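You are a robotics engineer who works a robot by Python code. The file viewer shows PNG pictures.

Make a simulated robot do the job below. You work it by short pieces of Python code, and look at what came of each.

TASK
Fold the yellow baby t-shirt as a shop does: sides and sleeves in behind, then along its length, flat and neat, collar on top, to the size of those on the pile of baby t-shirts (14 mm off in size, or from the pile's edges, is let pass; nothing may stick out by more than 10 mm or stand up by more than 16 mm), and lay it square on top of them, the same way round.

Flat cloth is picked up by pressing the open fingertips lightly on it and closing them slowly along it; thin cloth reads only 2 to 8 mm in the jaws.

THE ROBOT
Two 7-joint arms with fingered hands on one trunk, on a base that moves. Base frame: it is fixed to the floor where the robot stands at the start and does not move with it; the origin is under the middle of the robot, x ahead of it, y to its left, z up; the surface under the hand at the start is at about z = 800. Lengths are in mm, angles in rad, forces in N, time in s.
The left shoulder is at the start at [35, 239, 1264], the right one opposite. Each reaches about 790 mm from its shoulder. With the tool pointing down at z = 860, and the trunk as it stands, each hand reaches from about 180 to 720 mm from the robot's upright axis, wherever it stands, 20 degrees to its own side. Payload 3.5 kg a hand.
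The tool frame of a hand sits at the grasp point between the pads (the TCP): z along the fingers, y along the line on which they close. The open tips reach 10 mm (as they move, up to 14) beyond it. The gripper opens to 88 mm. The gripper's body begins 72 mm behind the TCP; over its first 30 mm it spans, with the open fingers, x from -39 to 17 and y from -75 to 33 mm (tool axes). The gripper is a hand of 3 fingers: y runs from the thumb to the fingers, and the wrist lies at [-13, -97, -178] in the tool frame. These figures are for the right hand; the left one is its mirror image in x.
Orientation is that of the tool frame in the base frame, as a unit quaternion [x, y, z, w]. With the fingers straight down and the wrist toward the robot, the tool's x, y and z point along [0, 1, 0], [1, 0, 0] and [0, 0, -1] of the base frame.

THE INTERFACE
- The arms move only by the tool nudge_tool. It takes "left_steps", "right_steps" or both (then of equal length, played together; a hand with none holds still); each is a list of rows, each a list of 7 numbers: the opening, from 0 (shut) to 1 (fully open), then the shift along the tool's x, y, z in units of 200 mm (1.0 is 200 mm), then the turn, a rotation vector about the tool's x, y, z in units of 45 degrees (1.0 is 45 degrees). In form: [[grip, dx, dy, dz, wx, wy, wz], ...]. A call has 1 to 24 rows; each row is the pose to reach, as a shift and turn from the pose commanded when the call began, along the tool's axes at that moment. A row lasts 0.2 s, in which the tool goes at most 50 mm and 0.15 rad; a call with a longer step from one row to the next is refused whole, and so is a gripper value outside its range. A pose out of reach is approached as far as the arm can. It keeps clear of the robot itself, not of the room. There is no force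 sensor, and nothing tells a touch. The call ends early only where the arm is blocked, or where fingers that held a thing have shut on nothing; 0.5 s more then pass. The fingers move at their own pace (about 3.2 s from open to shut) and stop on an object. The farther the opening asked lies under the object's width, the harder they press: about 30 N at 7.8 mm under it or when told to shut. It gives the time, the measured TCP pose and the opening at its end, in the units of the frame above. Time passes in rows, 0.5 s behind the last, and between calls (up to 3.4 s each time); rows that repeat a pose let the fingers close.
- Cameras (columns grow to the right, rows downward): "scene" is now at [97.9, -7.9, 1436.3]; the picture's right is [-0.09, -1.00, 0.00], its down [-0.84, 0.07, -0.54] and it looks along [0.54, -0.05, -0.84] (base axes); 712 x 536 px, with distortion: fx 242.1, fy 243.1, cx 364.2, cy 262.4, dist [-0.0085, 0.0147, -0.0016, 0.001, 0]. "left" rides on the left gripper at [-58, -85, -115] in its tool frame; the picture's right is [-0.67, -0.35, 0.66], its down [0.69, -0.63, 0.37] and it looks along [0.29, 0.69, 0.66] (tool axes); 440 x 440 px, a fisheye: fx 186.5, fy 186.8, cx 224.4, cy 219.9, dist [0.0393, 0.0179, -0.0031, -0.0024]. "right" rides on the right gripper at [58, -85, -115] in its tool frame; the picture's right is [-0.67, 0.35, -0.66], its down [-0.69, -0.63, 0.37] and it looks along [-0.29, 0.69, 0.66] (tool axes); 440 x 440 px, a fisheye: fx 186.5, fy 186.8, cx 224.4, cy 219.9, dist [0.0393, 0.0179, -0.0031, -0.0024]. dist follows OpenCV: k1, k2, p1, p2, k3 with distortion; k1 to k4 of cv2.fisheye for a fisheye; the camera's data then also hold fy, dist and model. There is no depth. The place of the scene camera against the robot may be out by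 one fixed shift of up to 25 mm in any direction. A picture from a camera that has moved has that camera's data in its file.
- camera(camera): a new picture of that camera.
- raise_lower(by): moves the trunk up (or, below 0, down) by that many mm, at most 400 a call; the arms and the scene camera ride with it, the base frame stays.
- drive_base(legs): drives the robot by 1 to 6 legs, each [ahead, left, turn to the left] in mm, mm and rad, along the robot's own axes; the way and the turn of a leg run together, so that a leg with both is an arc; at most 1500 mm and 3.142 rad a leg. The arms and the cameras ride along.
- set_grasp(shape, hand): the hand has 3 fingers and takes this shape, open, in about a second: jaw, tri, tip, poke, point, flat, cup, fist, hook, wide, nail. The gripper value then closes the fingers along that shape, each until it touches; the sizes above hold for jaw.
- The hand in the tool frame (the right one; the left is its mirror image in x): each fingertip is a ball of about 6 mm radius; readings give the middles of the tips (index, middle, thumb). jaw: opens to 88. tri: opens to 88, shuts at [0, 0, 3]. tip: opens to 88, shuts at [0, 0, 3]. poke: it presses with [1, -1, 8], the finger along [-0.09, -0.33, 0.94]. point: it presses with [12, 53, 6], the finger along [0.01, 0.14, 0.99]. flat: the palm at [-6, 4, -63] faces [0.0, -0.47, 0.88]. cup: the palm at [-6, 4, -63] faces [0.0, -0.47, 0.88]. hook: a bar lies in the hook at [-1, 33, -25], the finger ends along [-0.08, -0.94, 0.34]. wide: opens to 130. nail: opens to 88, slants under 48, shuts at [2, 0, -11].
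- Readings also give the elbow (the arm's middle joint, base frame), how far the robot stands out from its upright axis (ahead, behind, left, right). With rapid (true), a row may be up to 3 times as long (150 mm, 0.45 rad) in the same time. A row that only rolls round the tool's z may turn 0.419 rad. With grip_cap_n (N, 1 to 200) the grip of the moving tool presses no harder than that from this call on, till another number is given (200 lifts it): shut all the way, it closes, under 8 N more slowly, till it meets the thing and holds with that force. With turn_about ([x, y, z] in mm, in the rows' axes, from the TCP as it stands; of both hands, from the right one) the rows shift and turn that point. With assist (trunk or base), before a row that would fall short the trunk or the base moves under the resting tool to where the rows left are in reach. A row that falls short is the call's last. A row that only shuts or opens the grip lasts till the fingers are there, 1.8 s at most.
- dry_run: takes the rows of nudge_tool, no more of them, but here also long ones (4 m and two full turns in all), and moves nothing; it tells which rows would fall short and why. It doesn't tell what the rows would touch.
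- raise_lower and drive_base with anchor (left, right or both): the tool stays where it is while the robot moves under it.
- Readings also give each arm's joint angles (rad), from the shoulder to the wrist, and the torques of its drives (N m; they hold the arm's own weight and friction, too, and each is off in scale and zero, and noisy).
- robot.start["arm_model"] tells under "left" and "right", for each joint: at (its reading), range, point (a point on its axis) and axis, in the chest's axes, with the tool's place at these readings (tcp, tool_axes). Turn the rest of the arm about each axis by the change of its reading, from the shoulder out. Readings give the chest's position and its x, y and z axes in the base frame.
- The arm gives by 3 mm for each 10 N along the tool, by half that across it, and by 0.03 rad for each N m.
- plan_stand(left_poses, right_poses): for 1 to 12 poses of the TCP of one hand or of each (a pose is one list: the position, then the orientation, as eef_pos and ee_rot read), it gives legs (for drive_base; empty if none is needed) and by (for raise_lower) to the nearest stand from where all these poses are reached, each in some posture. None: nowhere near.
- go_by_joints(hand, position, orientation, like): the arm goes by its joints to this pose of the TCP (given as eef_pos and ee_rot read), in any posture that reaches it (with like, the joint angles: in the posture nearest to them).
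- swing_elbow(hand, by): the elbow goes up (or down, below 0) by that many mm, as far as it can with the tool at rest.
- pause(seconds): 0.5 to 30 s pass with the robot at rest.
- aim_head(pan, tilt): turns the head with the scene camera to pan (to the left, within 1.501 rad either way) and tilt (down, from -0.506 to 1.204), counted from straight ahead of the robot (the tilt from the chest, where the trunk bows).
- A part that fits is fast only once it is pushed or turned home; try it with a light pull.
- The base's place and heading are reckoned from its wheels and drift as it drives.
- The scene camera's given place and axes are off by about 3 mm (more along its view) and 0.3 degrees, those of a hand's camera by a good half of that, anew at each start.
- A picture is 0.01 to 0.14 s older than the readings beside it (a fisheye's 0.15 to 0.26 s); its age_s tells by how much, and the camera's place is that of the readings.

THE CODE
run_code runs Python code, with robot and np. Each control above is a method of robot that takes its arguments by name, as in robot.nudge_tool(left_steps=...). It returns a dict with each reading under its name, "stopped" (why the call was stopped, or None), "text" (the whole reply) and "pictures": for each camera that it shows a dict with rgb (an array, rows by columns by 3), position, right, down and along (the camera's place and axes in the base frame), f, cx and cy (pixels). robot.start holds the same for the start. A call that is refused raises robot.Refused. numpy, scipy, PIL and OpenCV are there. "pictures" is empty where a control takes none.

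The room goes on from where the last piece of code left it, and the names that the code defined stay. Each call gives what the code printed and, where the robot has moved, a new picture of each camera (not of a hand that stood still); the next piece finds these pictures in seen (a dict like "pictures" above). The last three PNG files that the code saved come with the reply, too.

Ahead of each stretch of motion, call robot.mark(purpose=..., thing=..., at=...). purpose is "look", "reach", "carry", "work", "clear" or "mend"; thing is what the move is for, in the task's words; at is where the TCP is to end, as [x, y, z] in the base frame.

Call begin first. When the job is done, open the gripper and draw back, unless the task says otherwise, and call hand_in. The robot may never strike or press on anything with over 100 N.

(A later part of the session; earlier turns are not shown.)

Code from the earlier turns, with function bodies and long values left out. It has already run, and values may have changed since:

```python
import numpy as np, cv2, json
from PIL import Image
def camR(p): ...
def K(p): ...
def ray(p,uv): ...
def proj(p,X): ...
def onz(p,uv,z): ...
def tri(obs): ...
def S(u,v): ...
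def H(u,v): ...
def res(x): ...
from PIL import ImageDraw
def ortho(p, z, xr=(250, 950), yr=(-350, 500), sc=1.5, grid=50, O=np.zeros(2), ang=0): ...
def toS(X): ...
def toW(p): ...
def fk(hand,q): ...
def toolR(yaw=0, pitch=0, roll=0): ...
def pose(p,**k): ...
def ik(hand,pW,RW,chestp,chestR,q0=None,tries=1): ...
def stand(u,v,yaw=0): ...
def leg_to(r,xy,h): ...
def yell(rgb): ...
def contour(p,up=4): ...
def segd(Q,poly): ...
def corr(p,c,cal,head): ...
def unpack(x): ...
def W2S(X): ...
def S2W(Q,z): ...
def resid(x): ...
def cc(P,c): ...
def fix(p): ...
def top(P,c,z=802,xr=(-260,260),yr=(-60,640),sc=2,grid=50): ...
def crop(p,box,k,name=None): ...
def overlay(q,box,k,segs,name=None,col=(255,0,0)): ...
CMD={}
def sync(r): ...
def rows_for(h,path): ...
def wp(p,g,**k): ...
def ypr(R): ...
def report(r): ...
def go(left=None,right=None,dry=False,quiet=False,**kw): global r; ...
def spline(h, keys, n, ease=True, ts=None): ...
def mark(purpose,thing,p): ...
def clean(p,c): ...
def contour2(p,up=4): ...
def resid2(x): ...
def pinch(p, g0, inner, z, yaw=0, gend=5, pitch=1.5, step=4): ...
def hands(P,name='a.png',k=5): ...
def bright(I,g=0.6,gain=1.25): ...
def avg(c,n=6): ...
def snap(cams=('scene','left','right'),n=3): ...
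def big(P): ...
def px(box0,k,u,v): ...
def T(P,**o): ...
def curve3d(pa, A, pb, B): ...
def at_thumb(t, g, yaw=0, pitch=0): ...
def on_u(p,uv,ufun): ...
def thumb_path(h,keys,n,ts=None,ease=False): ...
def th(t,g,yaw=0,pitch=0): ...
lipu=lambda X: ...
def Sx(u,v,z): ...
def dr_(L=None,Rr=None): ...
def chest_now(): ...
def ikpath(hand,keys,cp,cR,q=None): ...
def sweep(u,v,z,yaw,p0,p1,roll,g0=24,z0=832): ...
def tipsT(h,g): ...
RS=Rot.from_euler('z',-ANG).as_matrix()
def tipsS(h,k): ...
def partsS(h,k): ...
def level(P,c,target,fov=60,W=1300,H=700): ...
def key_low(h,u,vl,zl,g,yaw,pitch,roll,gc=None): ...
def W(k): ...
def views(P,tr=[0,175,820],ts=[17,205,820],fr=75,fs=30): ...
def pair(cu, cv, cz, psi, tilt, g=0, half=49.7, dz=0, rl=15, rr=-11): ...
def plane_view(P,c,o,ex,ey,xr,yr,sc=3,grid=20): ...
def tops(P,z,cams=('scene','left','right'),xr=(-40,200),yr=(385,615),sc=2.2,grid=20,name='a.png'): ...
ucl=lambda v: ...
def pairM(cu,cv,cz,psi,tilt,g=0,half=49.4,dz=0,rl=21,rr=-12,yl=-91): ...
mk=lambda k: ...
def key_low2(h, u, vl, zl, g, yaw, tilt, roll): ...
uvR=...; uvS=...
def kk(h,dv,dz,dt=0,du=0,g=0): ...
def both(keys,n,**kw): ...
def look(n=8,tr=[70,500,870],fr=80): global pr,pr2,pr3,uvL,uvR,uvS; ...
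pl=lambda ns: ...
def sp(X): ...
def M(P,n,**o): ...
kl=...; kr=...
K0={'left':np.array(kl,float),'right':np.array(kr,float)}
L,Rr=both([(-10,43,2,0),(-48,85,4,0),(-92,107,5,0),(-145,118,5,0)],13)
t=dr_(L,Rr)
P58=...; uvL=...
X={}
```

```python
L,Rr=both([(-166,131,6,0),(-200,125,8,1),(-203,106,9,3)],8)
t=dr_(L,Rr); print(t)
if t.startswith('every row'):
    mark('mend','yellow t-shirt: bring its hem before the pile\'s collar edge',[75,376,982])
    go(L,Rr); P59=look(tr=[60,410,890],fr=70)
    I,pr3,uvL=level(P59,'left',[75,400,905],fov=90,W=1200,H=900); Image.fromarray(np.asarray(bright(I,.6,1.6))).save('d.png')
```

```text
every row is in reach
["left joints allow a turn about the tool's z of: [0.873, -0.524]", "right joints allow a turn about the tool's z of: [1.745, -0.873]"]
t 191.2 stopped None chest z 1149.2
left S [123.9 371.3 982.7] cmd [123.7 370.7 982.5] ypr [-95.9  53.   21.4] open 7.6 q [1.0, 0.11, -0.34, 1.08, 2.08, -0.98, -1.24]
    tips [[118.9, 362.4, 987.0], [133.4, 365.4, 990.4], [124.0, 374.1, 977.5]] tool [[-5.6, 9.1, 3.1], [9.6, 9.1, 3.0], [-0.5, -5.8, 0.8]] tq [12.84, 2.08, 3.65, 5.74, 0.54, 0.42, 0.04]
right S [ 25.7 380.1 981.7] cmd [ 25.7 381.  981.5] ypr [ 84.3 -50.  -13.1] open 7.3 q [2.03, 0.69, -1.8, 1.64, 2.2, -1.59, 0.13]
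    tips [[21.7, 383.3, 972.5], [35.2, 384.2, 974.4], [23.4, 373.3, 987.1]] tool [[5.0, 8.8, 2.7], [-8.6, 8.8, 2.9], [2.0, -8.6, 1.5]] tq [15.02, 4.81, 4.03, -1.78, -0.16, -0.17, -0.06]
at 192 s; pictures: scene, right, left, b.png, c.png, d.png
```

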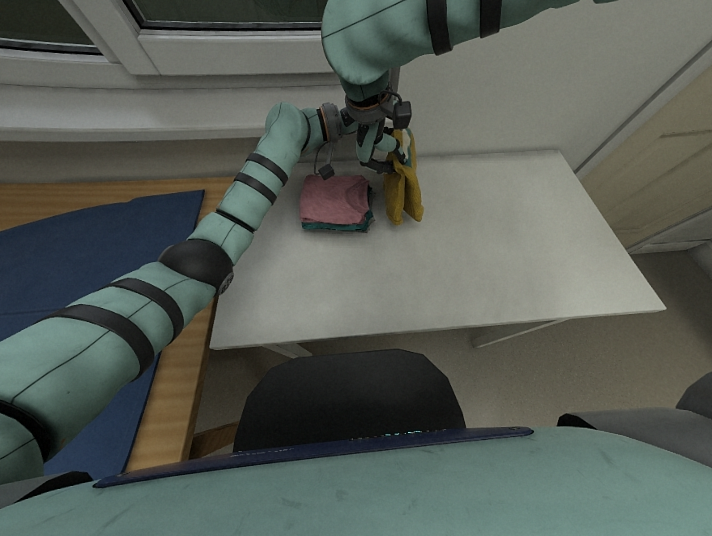

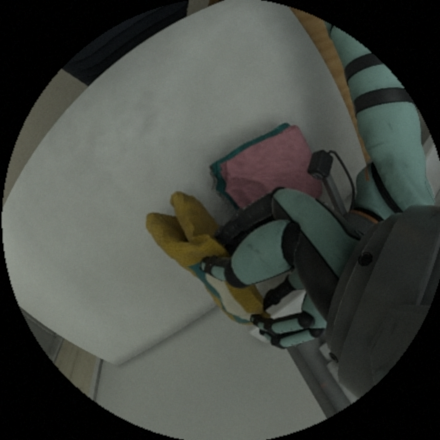

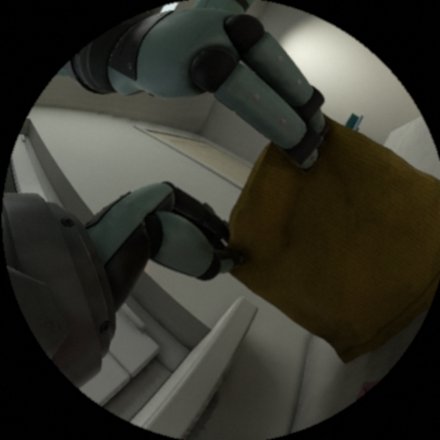

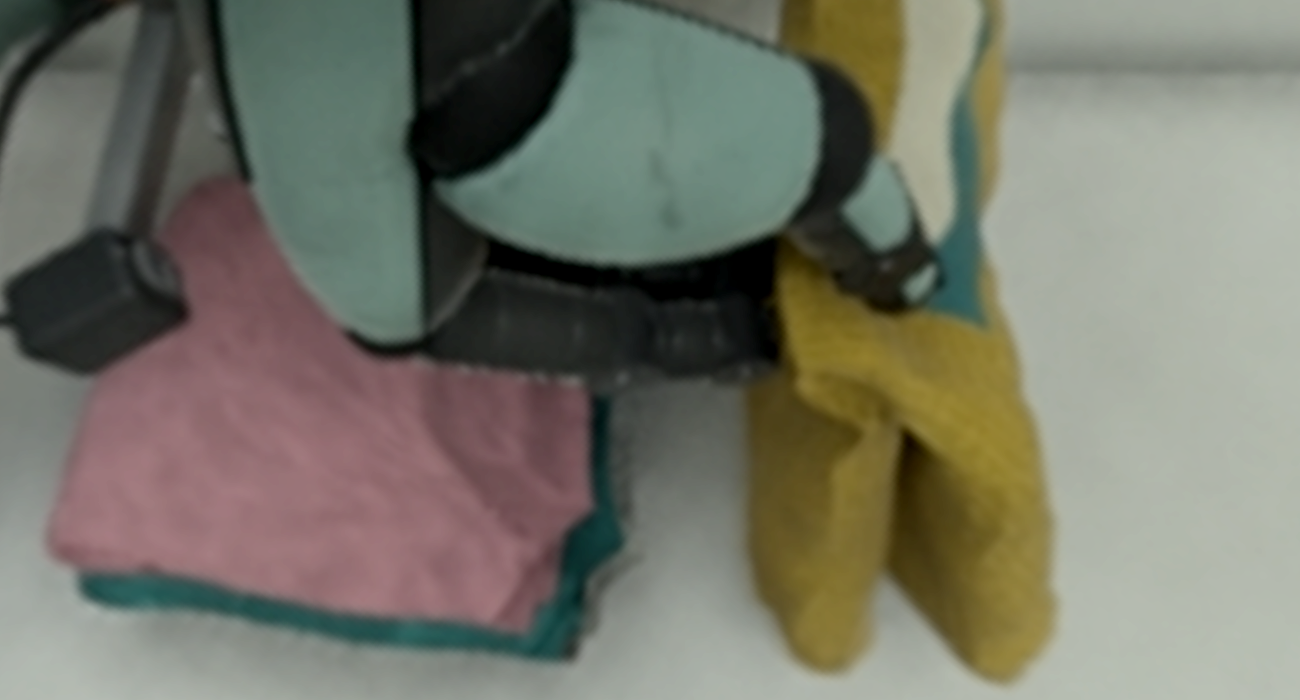

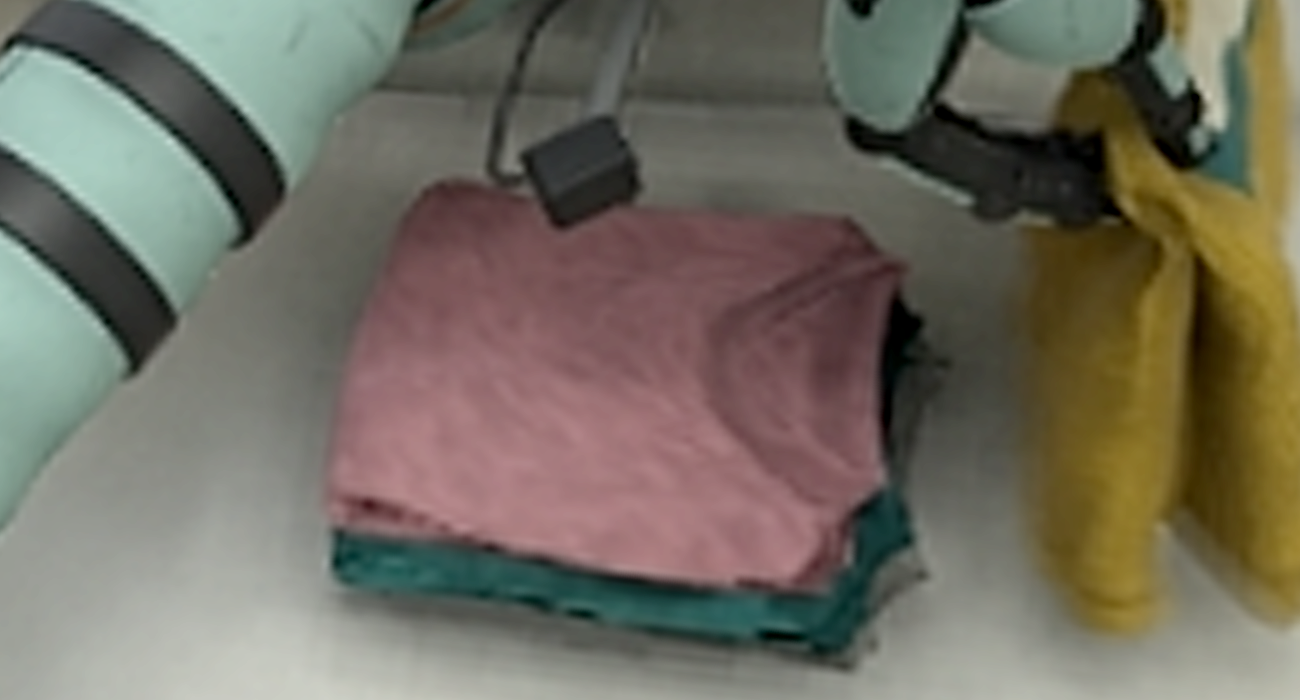

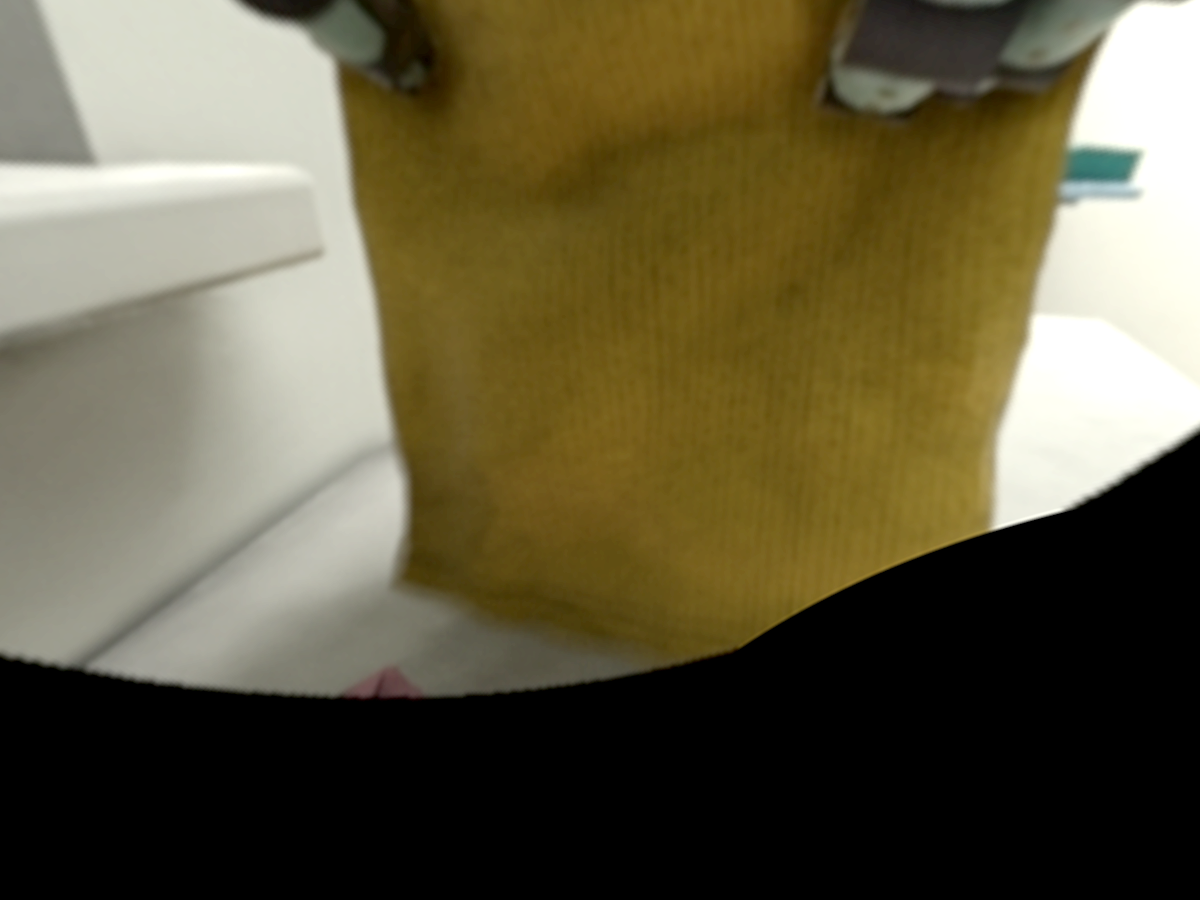

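```python
M(P59,'pink near tip',right=uvR[514,594],scene=uvS[482,888])
M(P59,'pink near shoulder (top)',right=uvR[618,497],scene=uvS[583,792])
M(P59,'pink near lower corner',right=uvR[632,530],scene=uvS[592,832])
M(P59,'pink near fold',right=uvR[545,48],scene=uvS[508,329])
M(P59,'pink far fold',right=uvR[182,200],scene=uvS[186,432])
M(P59,'pink far tip',left=uvL[666,393],scene=uvS[268,908])
M(P59,'teal corner',right=uvR[657,574],scene=uvS[650,843])
M(P59,'teal tip',right=uvR[540,626],scene=uvS[543,918])
M(P59,'hem near',right=uvR[672,830],scene=uvS[632,1122])
M(P59,'shoulder near',right=uvR[684,1008],scene=uvS[626,1285])
tops(P59,843,cams=('scene','right'),xr=(-60,220),yr=(365,630),sc=2.5,grid=10,name='b.png')
```

```text
pink near tip [ 26.5 428.6 855.1] pile frame [-19.9 429.  855.1] err 1.6
pink near shoulder (top) [  0.1 455.6 842.1] pile frame [-49.1 453.  842.1] err 1.1
pink near lower corner [ -4.8 445.2 845.8] pile frame [-52.9 442.1 845.8] err 0.8
pink near fold [ 22.7 590.  839.2] pile frame [-41.2 589.  839.2] err 0.0
pink far fold [162.8 577.7 834.6] pile frame [ 99.4 591.9 834.6] err 0.6
pink far tip [119.4 421.2 849.6] pile frame [ 73.2 431.7 849.6] err 1.0
teal corner [ -6.3 437.6 819. ] pile frame [-53.6 434.3 819. ] err 2.4
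teal tip [ 25.8 418.9 829.3] pile frame [-19.6 419.2 829.3] err 0.7
hem near [-17.2 366.1 851.3] pile frame [-56.7 362.1 851.3] err 2.0
shoulder near [-23.7 326.9 868.2] pile frame [-58.9 322.4 868.2] err 2.7
at 192 s; pictures: b.png
```

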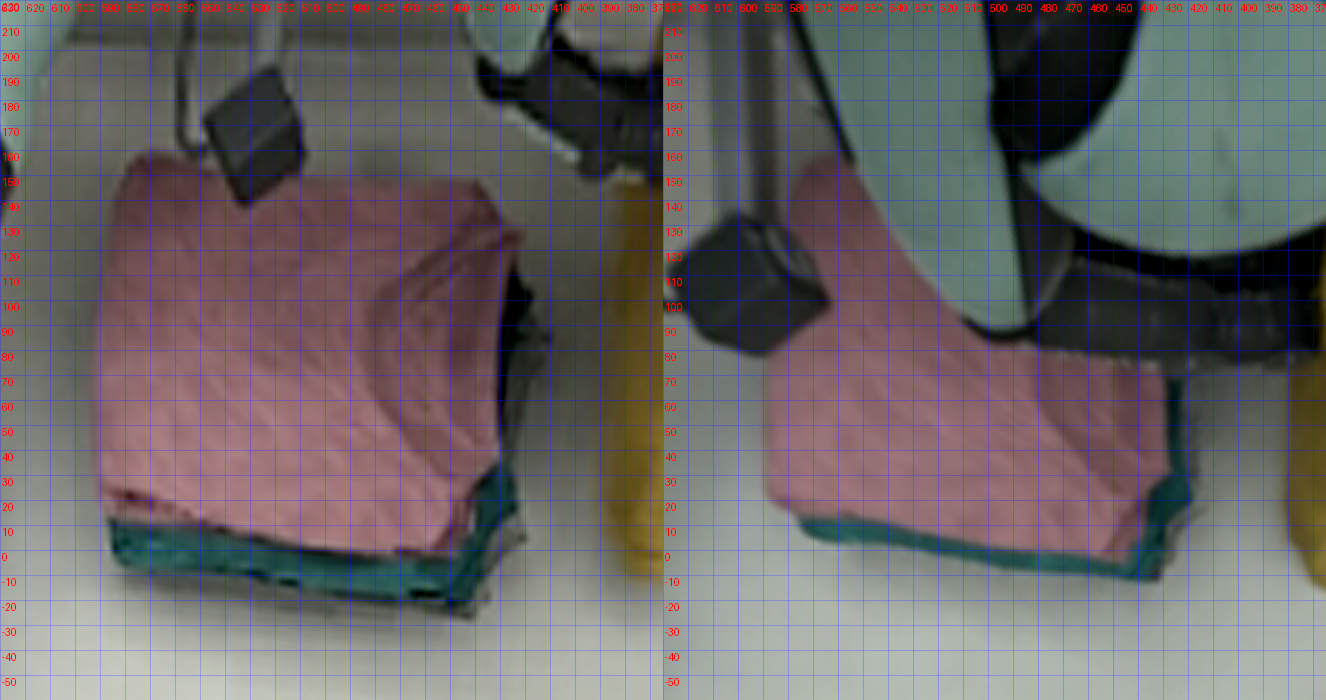

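```python
L,Rr=both([(-190,121,9,3),(-134,122,10,4),(-122,108,11,4),(-96,92,14,3),(-72,80,16,2)],17,ts=[0,.13,.47,.66,.84,1],ease=False)
for a in Rr: print(toS(a[0]),ypr(a[1]))
t=dr_(L,Rr); print(t)
if t.startswith('every row'):
    mark('mend','yellow t-shirt: set its hem on the pile\'s collar edge',[87,507,956])
    go(L,Rr); P60=look(tr=[60,470,895],fr=70)
    I,pr3,uvL=level(P60,'left',[80,480,900],fov=90,W=1200,H=900); Image.fromarray(np.asarray(bright(I,.6,1.6))).save('d.png')
```

```text
[ 26.2 386.3 990.4] [ 84.5 -50.  -13. ]
[ 26.8 392.5 996.2] [ 84.5 -50.  -13. ]
[ 27.7 400.5 996.8] [ 84.5 -50.  -13. ]
[ 28.9 410.8 997. ] [ 84.5 -50.1 -13. ]
[ 30.3 422.2 997.2] [ 84.5 -50.3 -13. ]
[ 31.7 433.4 997.4] [ 84.5 -50.5 -13. ]
[ 32.8 443.1 997.5] [ 84.5 -50.8 -13. ]
[ 33.6 450.  997.5] [ 84.5 -51.  -13. ]
[ 34.  454.1 995.3] [ 84.5 -51.2 -13. ]
[ 34.4 457.2 990.2] [ 84.5 -51.5 -13. ]
[ 34.7 460.9 984.6] [ 84.5 -51.9 -13. ]
[ 35.2 467.2 979.5] [ 84.5 -52.6 -13. ]
[ 35.7 476.  974.1] [ 84.5 -53.6 -13. ]
[ 36.3 485.5 968.8] [ 84.5 -54.7 -13. ]
[ 36.8 494.2 964.1] [ 84.5 -55.6 -13. ]
[ 37.3 503.1 959.6] [ 84.5 -56.3 -13. ]
[ 37.8 512.  955.5] [ 84.5 -57.  -13. ]
every row is in reach
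["left joints allow a turn about the tool's z of: [2.269, -0.873]", "right joints allow a turn about the tool's z of: [0.524, -0.349]"]
t 197.5 stopped None chest z 1149.2
left S [136.2 502.6 956.6] cmd [135.8 501.7 956.5] ypr [-95.6  59.8  20.9] open 7.6 q [0.87, 0.25, -0.15, 1.05, 2.38, -1.3, -1.3]
    tips [[131.2, 494.2, 962.0], [145.7, 497.6, 964.8], [136.2, 504.7, 951.1]] tool [[-5.6, 9.1, 3.1], [9.6, 9.1, 3.0], [-0.5, -5.8, 0.8]] tq [13.43, 3.2, 3.36, 5.58, 0.62, 0.34, -0.01]
right S [ 37.5 512.6 955.6] cmd [ 37.8 512.  955.5] ypr [ 84.2 -57.  -13.1] open 7.3 q [2.0, 0.14, -1.8, 1.03, 2.37, -1.79, 0.13]
    tips [[34.1, 513.9, 946.9], [46.9, 515.8, 947.7], [35.3, 506.5, 961.8]] tool [[4.4, 7.8, 3.1], [-8.6, 8.8, 2.9], [2.0, -8.6, 1.5]] tq [15.26, 6.17, 3.05, -2.37, -0.14, -0.2, -0.08]
at 198 s; pictures: scene, right, left, b.png, c.png, d.png
```

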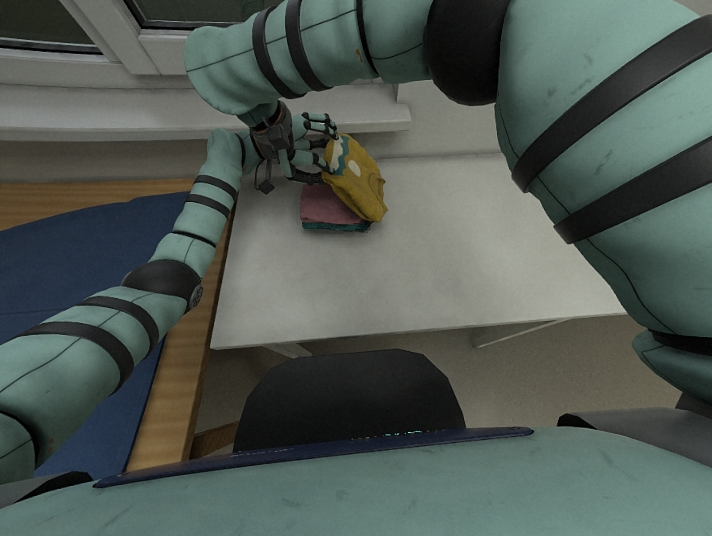

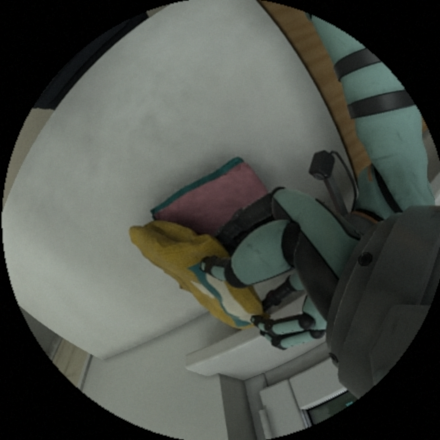

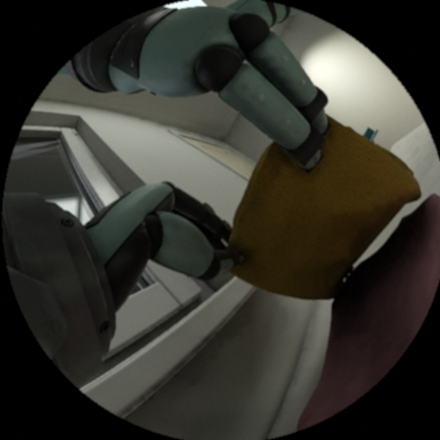

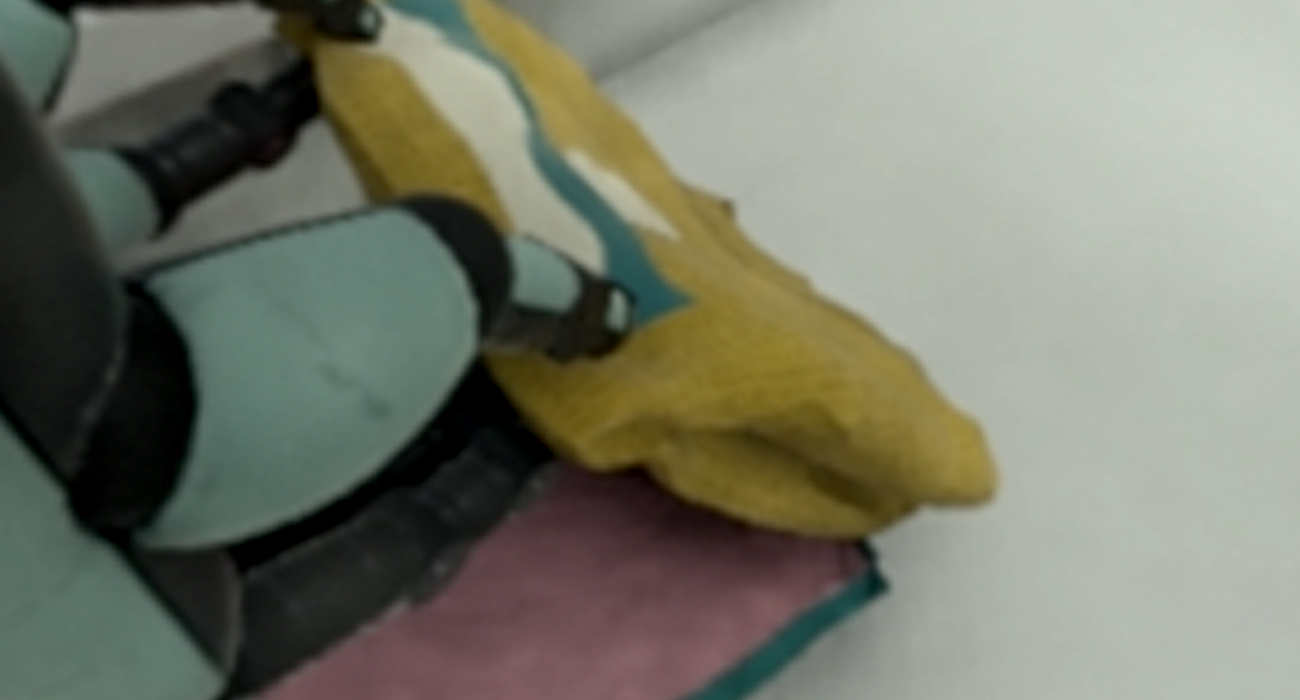

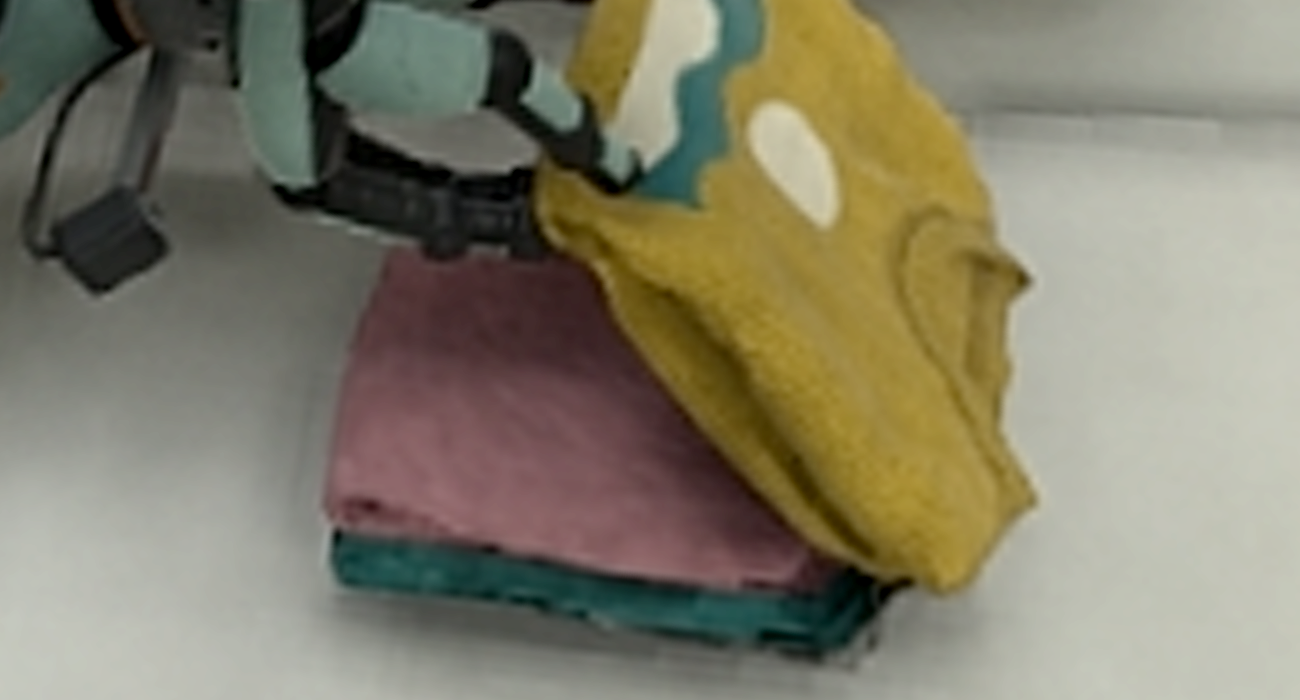

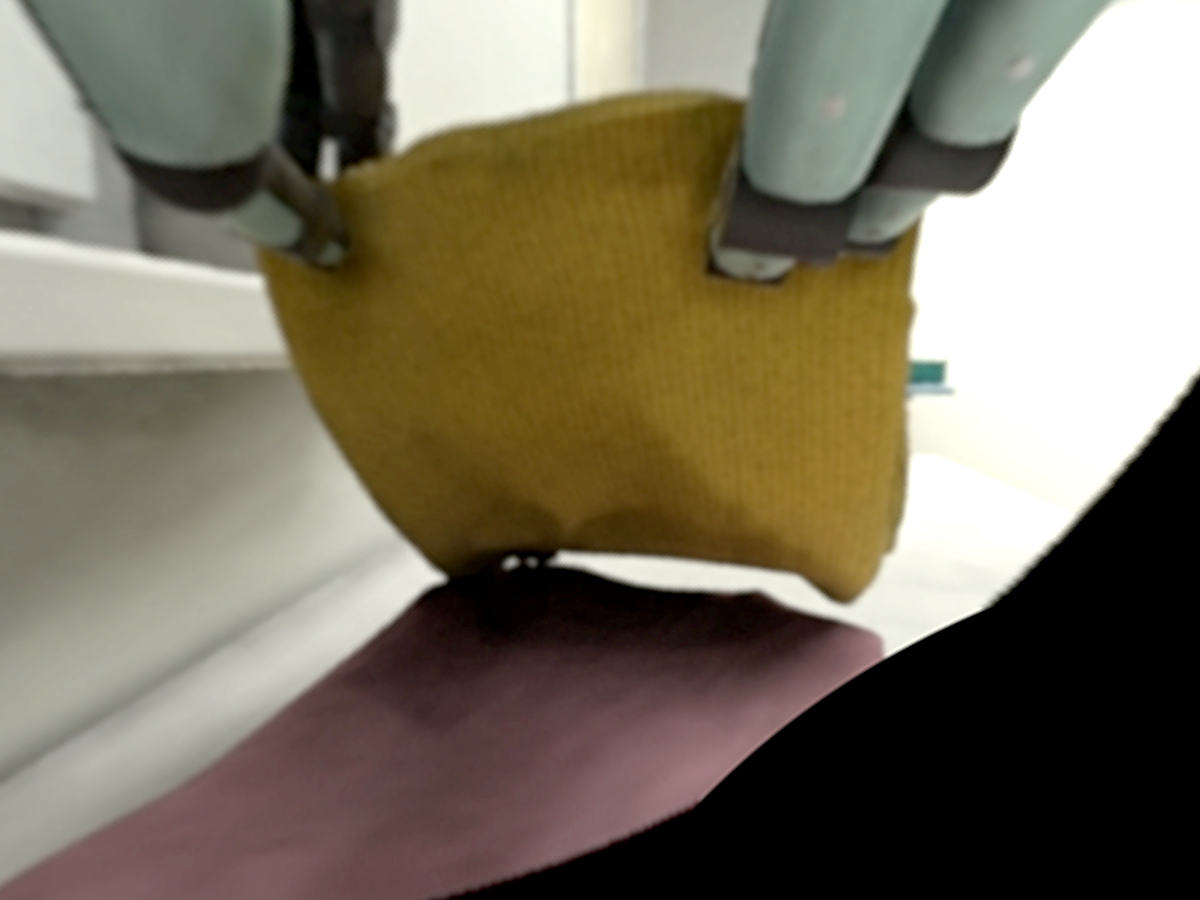

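```python
X={}
X['hem near']=M(P60,'hem near',left=uvL[603,848],scene=uvS[582,885],right=uvR[535,880])
M(P60,'hem near (left+scene)',left=uvL[603,848],scene=uvS[582,885])
X['sh']=M(P60,'shoulder near',right=uvR[492,993],scene=uvS[594,950])
X['fc']=M(P60,'near fold corner',right=uvR[455,575],scene=uvS[228,545])
M(P60,'far tip',right=uvR[203,735],scene=uvS[278,1032])
M(P60,'near tip',right=uvR[352,910],scene=uvS[500,1038])
M(P60,'teal near',right=uvR[300,697],scene=uvS[207,703])
print(np.linalg.norm(X['hem near']-X['fc']),np.linalg.norm(X['sh']-X['fc']))
I,pr4,uvL2=level(P60,'left',[80,430,855],fov=45,W=1300,H=600); I=Image.fromarray(np.asarray(bright(I,.45,1.3))); d=ImageDraw.Draw(I)
d.line([pr4([a,b,848]) for a,b in [(-5,445),(27,429),(76,432),(119,421),(150,438)]],fill='cyan'); I.save('a.png')
```

```text
hem near [  2.4 433.4 841.5] pile frame [-44.4 431.1 841.5] err 3.6
hem near (left+scene) [  4.  430.9 842.1] pile frame [-42.6 428.8 842.1] err 1.4
shoulder near [-16.1 417.  863. ] pile frame [-61.  412.8 863. ] err 0.0
near fold corner [ 16.4 522.7 960.5] pile frame [-40.2 521.4 960.5] err 0.0
far tip [114.5 383.3 849.7] pile frame [ 72.5 393.4 849.7] err 0.4
near tip [ 32.  386.6 845.8] pile frame [-10.  387.8 845.8] err 1.0
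teal near [ 29.7 485.4 955.8] pile frame [-22.9 485.8 955.8] err 0.7
149.4454218705742 147.4233358795163
at 198 s; pictures: a.png
```

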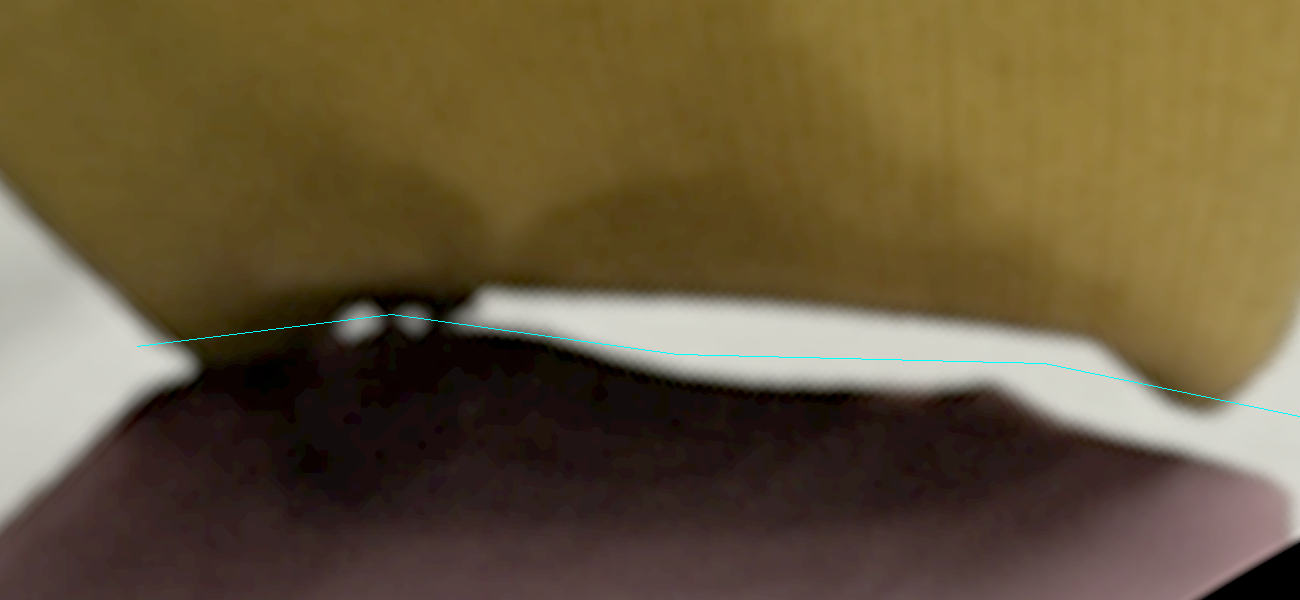

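```python
def ray_level(P,c,target,fov,W,H,x,y):
    p=fix(cc(P,c)); C=p['position']; a=toW(target)-C; a/=np.linalg.norm(a)
    rt=np.cross(a,[0,0,1.]); rt/=np.linalg.norm(rt); dn=np.cross(a,rt); f=W/2/np.tan(np.radians(fov/2))
    d=a+(x-W/2)/f*rt+(y-H/2)/f*dn; return toS(C),RS@d
def hit(o,d,ax,val): return (o+d*(val-o[ax])/d[ax]).round(1)
o,d=ray_level(P58,'left',[80,440,915],90,1200,900,277,652)
for z in (845,855,865): h=hit(o,d,2,z); print('P58',h,np.linalg.norm(h[1:]-[427,994]).round(1))
o,d=ray_level(P59,'left',[75,400,905],90,1200,900,395,583)
for v in (350,365,380): h=hit(o,d,1,v); print('P59',h,np.linalg.norm(h[1:]-[369,983]).round(1))
o,d=ray_level(P60,'left',[80,430,855],45,1300,600,200,365)
for z in (838,843,848): h=hit(o,d,2,z); print('P60',h,np.linalg.norm(h[1:]-[500,957]).round(1))
o,d=ray_level(P60,'left',[80,430,855],45,1300,600,1205,412)
for z in (838,843,848): h=hit(o,d,2,z); print('P60 near',h,np.linalg.norm(h[1:]-[510,954]).round(1))
o,d=ray_level(P60,'left',[80,430,855],45,1300,600,992,385)
for v in (425,430,435): print('pink near tip',hit(o,d,1,v))
o,d=ray_level(P60,'left',[80,430,855],45,1300,600,1285,492)
for v in (445,455): print('pink near shoulder',hit(o,d,1,v))
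```

```text
P58 [173.3 464.  845. ] 153.5
P58 [164.1 470.9 855. ] 145.8
P58 [155.  477.8 865. ] 138.6
P59 [177.1 350.  801.2] 182.8
P59 [163.8 365.  817.3] 165.7
P59 [150.5 380.  833.3] 150.1
P60 [149.7 419.2 838. ] 143.8
P60 [144.2 431.4 843. ] 133.0
P60 [138.7 443.6 848. ] 122.7
P60 near [  3.2 419.1 838. ] 147.4
P60 near [  6.2 431.4 843. ] 136.0
P60 near [  9.2 443.6 848. ] 125.1
pink near tip [ 33.2 425.  842.9]
pink near tip [ 33.8 430.  844.9]
pink near tip [ 34.3 435.  846.9]
pink near shoulder [ -1.2 445.  838.4]
pink near shoulder [  1.9 455.  843. ]
at 198 s; pictures: none, as the robot has not moved
```

```python
L,Rr=both([(-68,86.5,16,2),(-47,67,14,2)],7,ts=[0,.4,1],ease=False)
t=dr_(L,Rr); print(t)
if t.startswith('every row'):
    mark('mend','yellow t-shirt: set its hem on the pile\'s collar edge',[89,532,943])
    go(L,Rr); P61=look(tr=[60,480,890],fr=70)
    I,pr3,uvL=level(P61,'left',[80,470,880],fov=70,W=1300,H=800); Image.fromarray(np.asarray(bright(I,.5,1.4))).save('d.png')
```

```text
every row is in reach
["left joints allow a turn about the tool's z of: [2.269, -0.873]", "right joints allow a turn about the tool's z of: [0.524, -0.175]"]
t 199.7 stopped None chest z 1149.2
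left S [138.3 528.  944.1] cmd [138.3 526.7 943.5] ypr [-95.3  58.2  20.6] open 7.6 q [0.86, 0.28, -0.13, 1.02, 2.41, -1.36, -1.3]
    tips [[133.3, 519.5, 949.3], [147.9, 522.8, 952.1], [138.3, 530.3, 938.7]] tool [[-5.6, 9.1, 3.1], [9.6, 9.1, 3.0], [-0.5, -5.8, 0.8]] tq [12.71, 4.41, 3.75, 5.43, 0.67, 0.32, 0.03]
right S [ 40.6 537.6 942.6] cmd [ 40.3 537.  942.5] ypr [ 84.2 -54.9 -13.2] open 7.3 q [1.97, 0.06, -1.78, 0.9, 2.35, -1.78, 0.1]
    tips [[37.1, 539.2, 933.9], [50.0, 541.0, 934.9], [38.3, 531.3, 948.5]] tool [[4.4, 7.8, 3.1], [-8.6, 8.8, 2.9], [2.0, -8.6, 1.5]] tq [15.25, 5.29, 2.77, -2.41, -0.16, -0.21, -0.05]
at 200 s; pictures: scene, right, left, b.png, c.png, d.png
```

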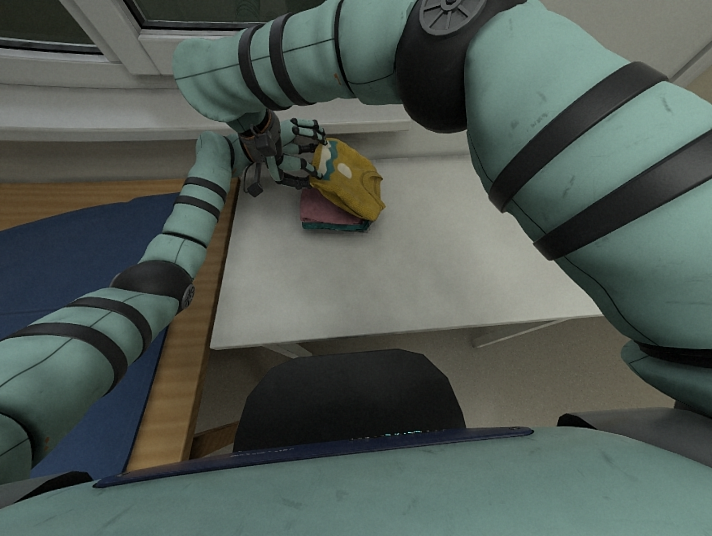

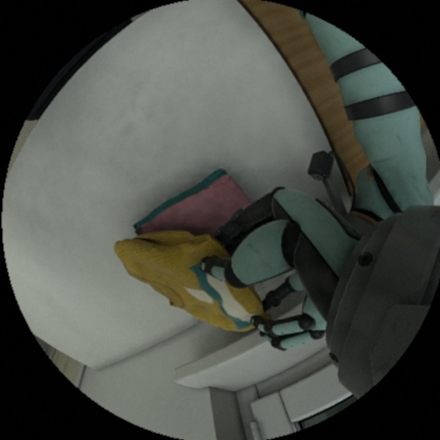

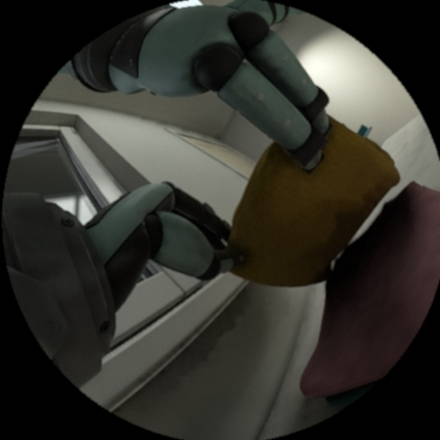

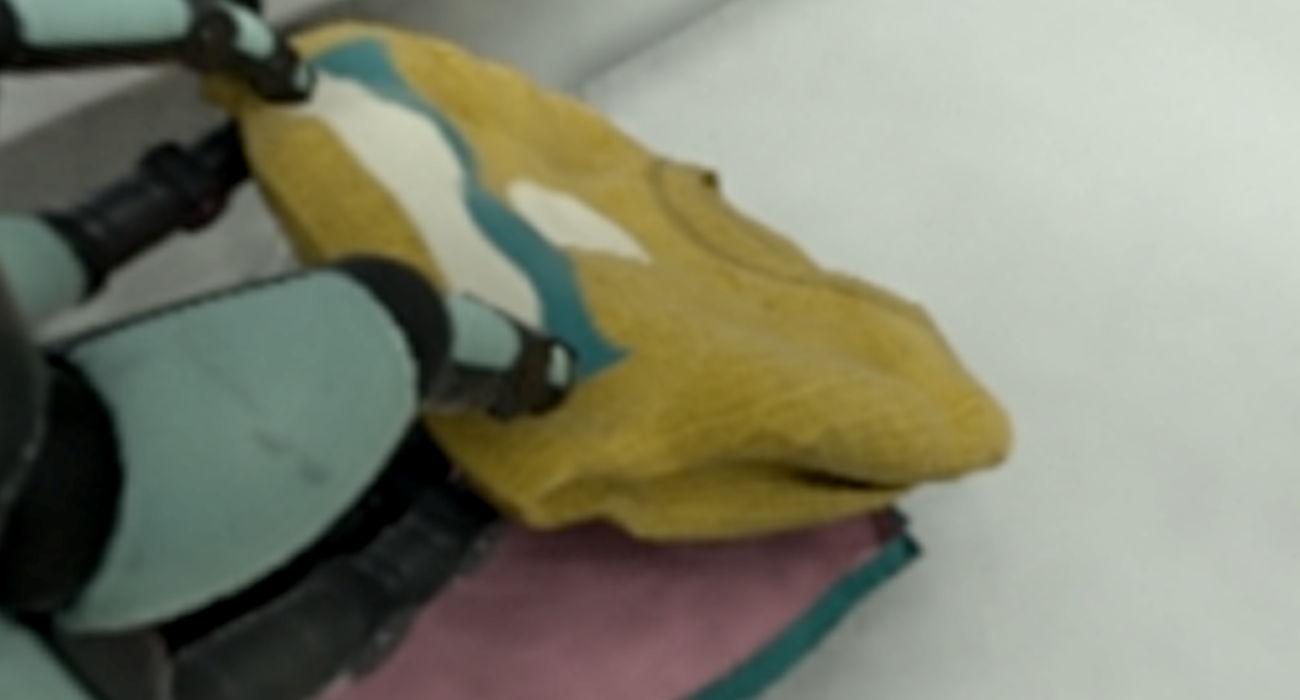

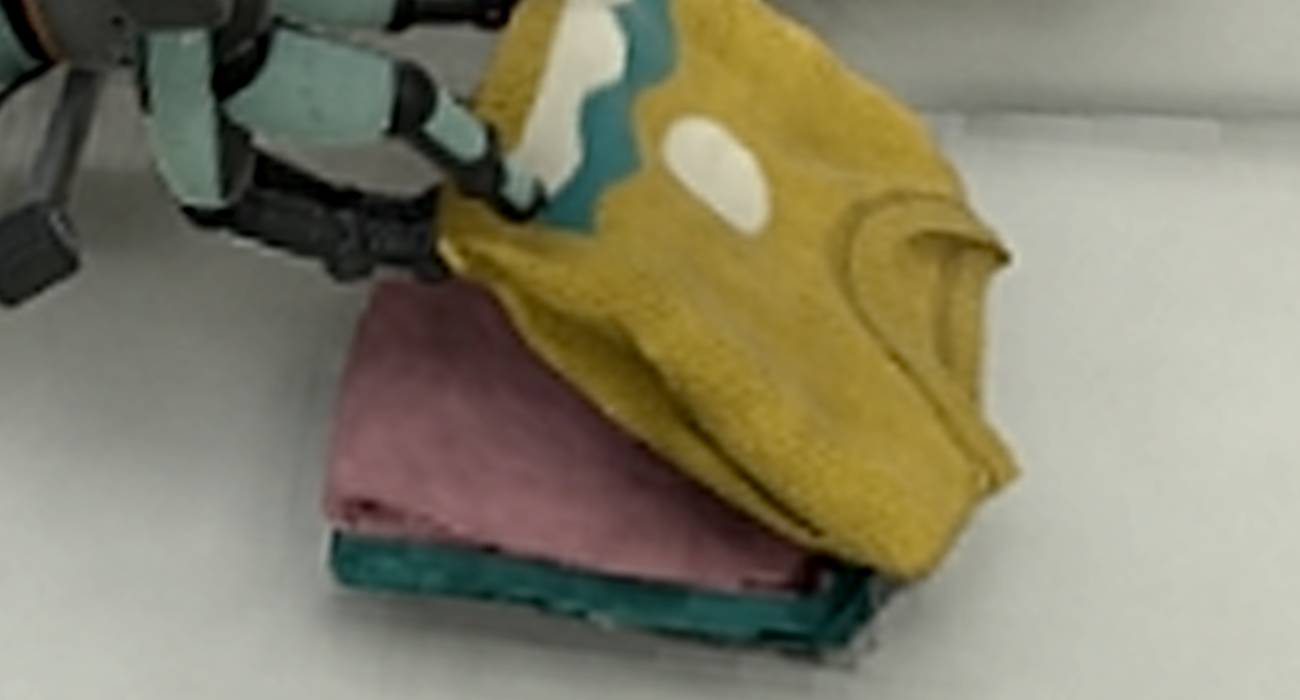

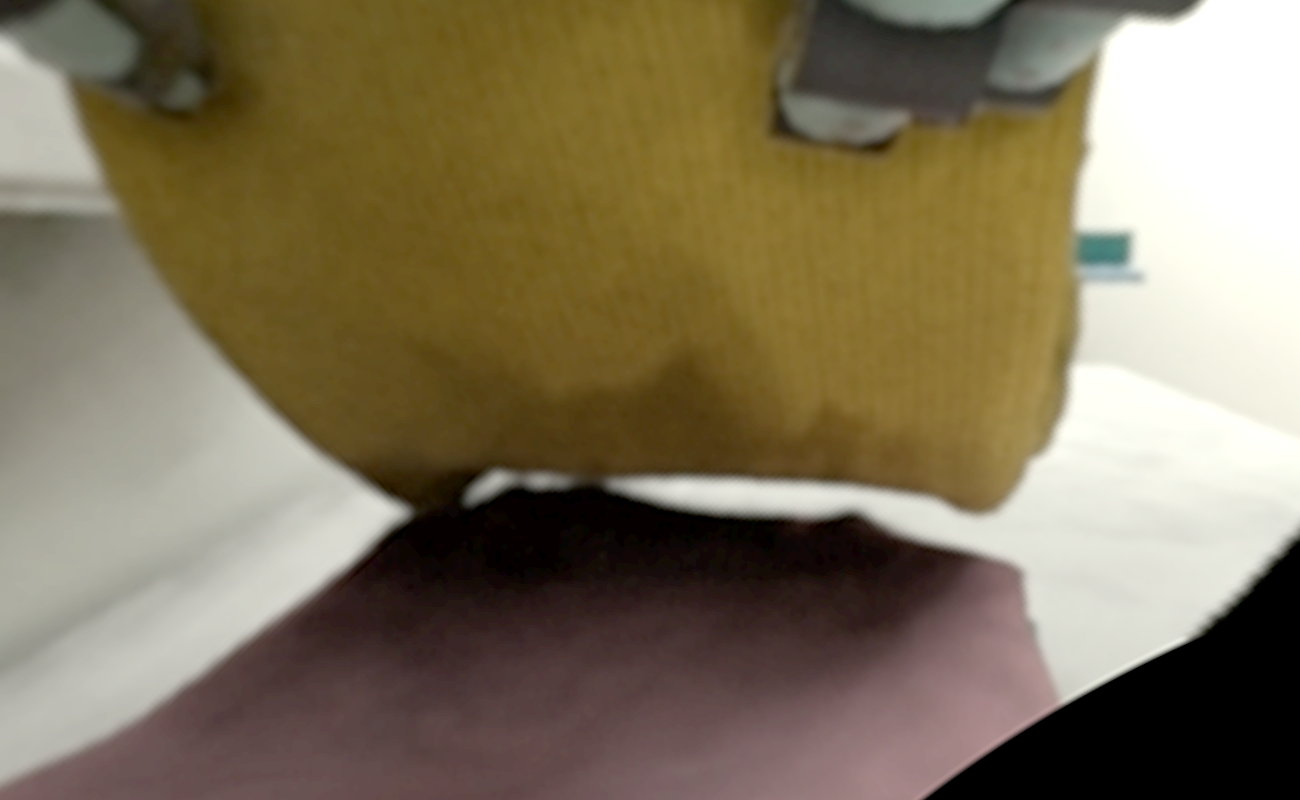

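```python
M(P61,'hem near',left=uvL[510,985],scene=uvS[562,850])
M(P61,'shoulder near',right=uvR[450,1010],scene=uvS[578,915])
M(P61,'near fold corner',right=uvR[510,520],scene=uvS[255,447])
M(P61,'far tip',right=uvR[178,718],scene=uvS[260,1012])
M(P61,'near tip',right=uvR[308,922],scene=uvS[472,1020])
o,d=ray_level(P61,'left',[80,470,880],70,1300,800,425,508)
for v in (420,430,440,450): h=hit(o,d,1,v); print('far corner',h,np.linalg.norm(h[1:]-[525,944]).round(1))
o,d=ray_level(P61,'left',[80,470,880],70,1300,800,520,488)
for v in (420,430,440): print('pink far tip',hit(o,d,1,v))
o,d=ray_level(P61,'left',[80,470,880],70,1300,800,858,515)
for v in (425,430,435): print('pink near tip',hit(o,d,1,v))
I,pr4,uvL2=level(P61,'left',[110,435,850],fov=28,W=1300,H=600); I=Image.fromarray(np.asarray(bright(I,.35,1.2))); I.save('a.png')
```

```text
hem near [  4.4 441.4 849.7] pile frame [-43.3 439.3 849.7] err 1.0
shoulder near [-15.7 426.6 869.2] pile frame [-61.6 422.4 869.2] err 0.2
near fold corner [ 19.3 547.3 947.9] pile frame [-39.9 546.1 947.9] err 0.6
far tip [117.8 389.7 854.4] pile frame [ 75.  400.1 854.4] err 0.3
near tip [ 30.8 394.  858.6] pile frame [-11.9 395.  858.6] err 0.6
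far corner [148.4 420.  839. ] 148.5
far corner [144.5 430.  842.3] 139.2
far corner [140.6 440.  845.5] 130.1
far corner [136.8 450.  848.7] 121.3
pink far tip [121.5 420.  845.7]
pink far tip [118.7 430.  848.6]
pink far tip [116.  440.  851.5]
pink near tip [ 32.4 425.  843.1]
pink near tip [ 32.9 430.  844.6]
pink near tip [ 33.4 435.  846.2]
at 200 s; pictures: a.png
```

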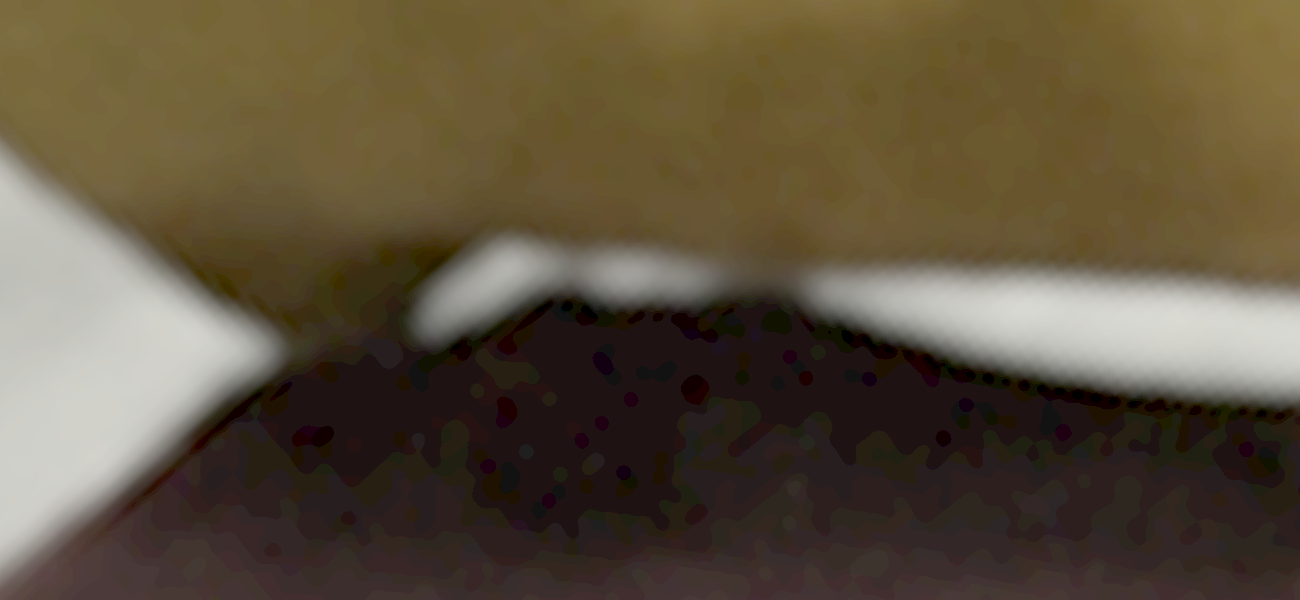

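```python
import inspect
print(K0)
print(CMD)
P=look()
```

```text
{'left': array([141. , 573.7, 876.5,   0. , -95.6,  44. ,  21. ]), 'right': array([ 43. , 584. , 875.5,   0. ,  84.5, -41. , -13. ])}
{'left': [array([619.6, 337.9, 943.5]), array([[ 0.8,  0.1,  0.6],
       [ 0.5, -0.5, -0.7],
       [ 0.2,  0.8, -0.5]]), np.float64(0.0)], 'right': [array([524.4, 312.5, 942.5]), array([[-0.9, -0.2,  0.4],
       [-0.4,  0.6, -0.7],
       [-0.1, -0.8, -0.6]]), np.float64(0.0)]}
at 200 s; pictures: b.png, c.png, d.png
```

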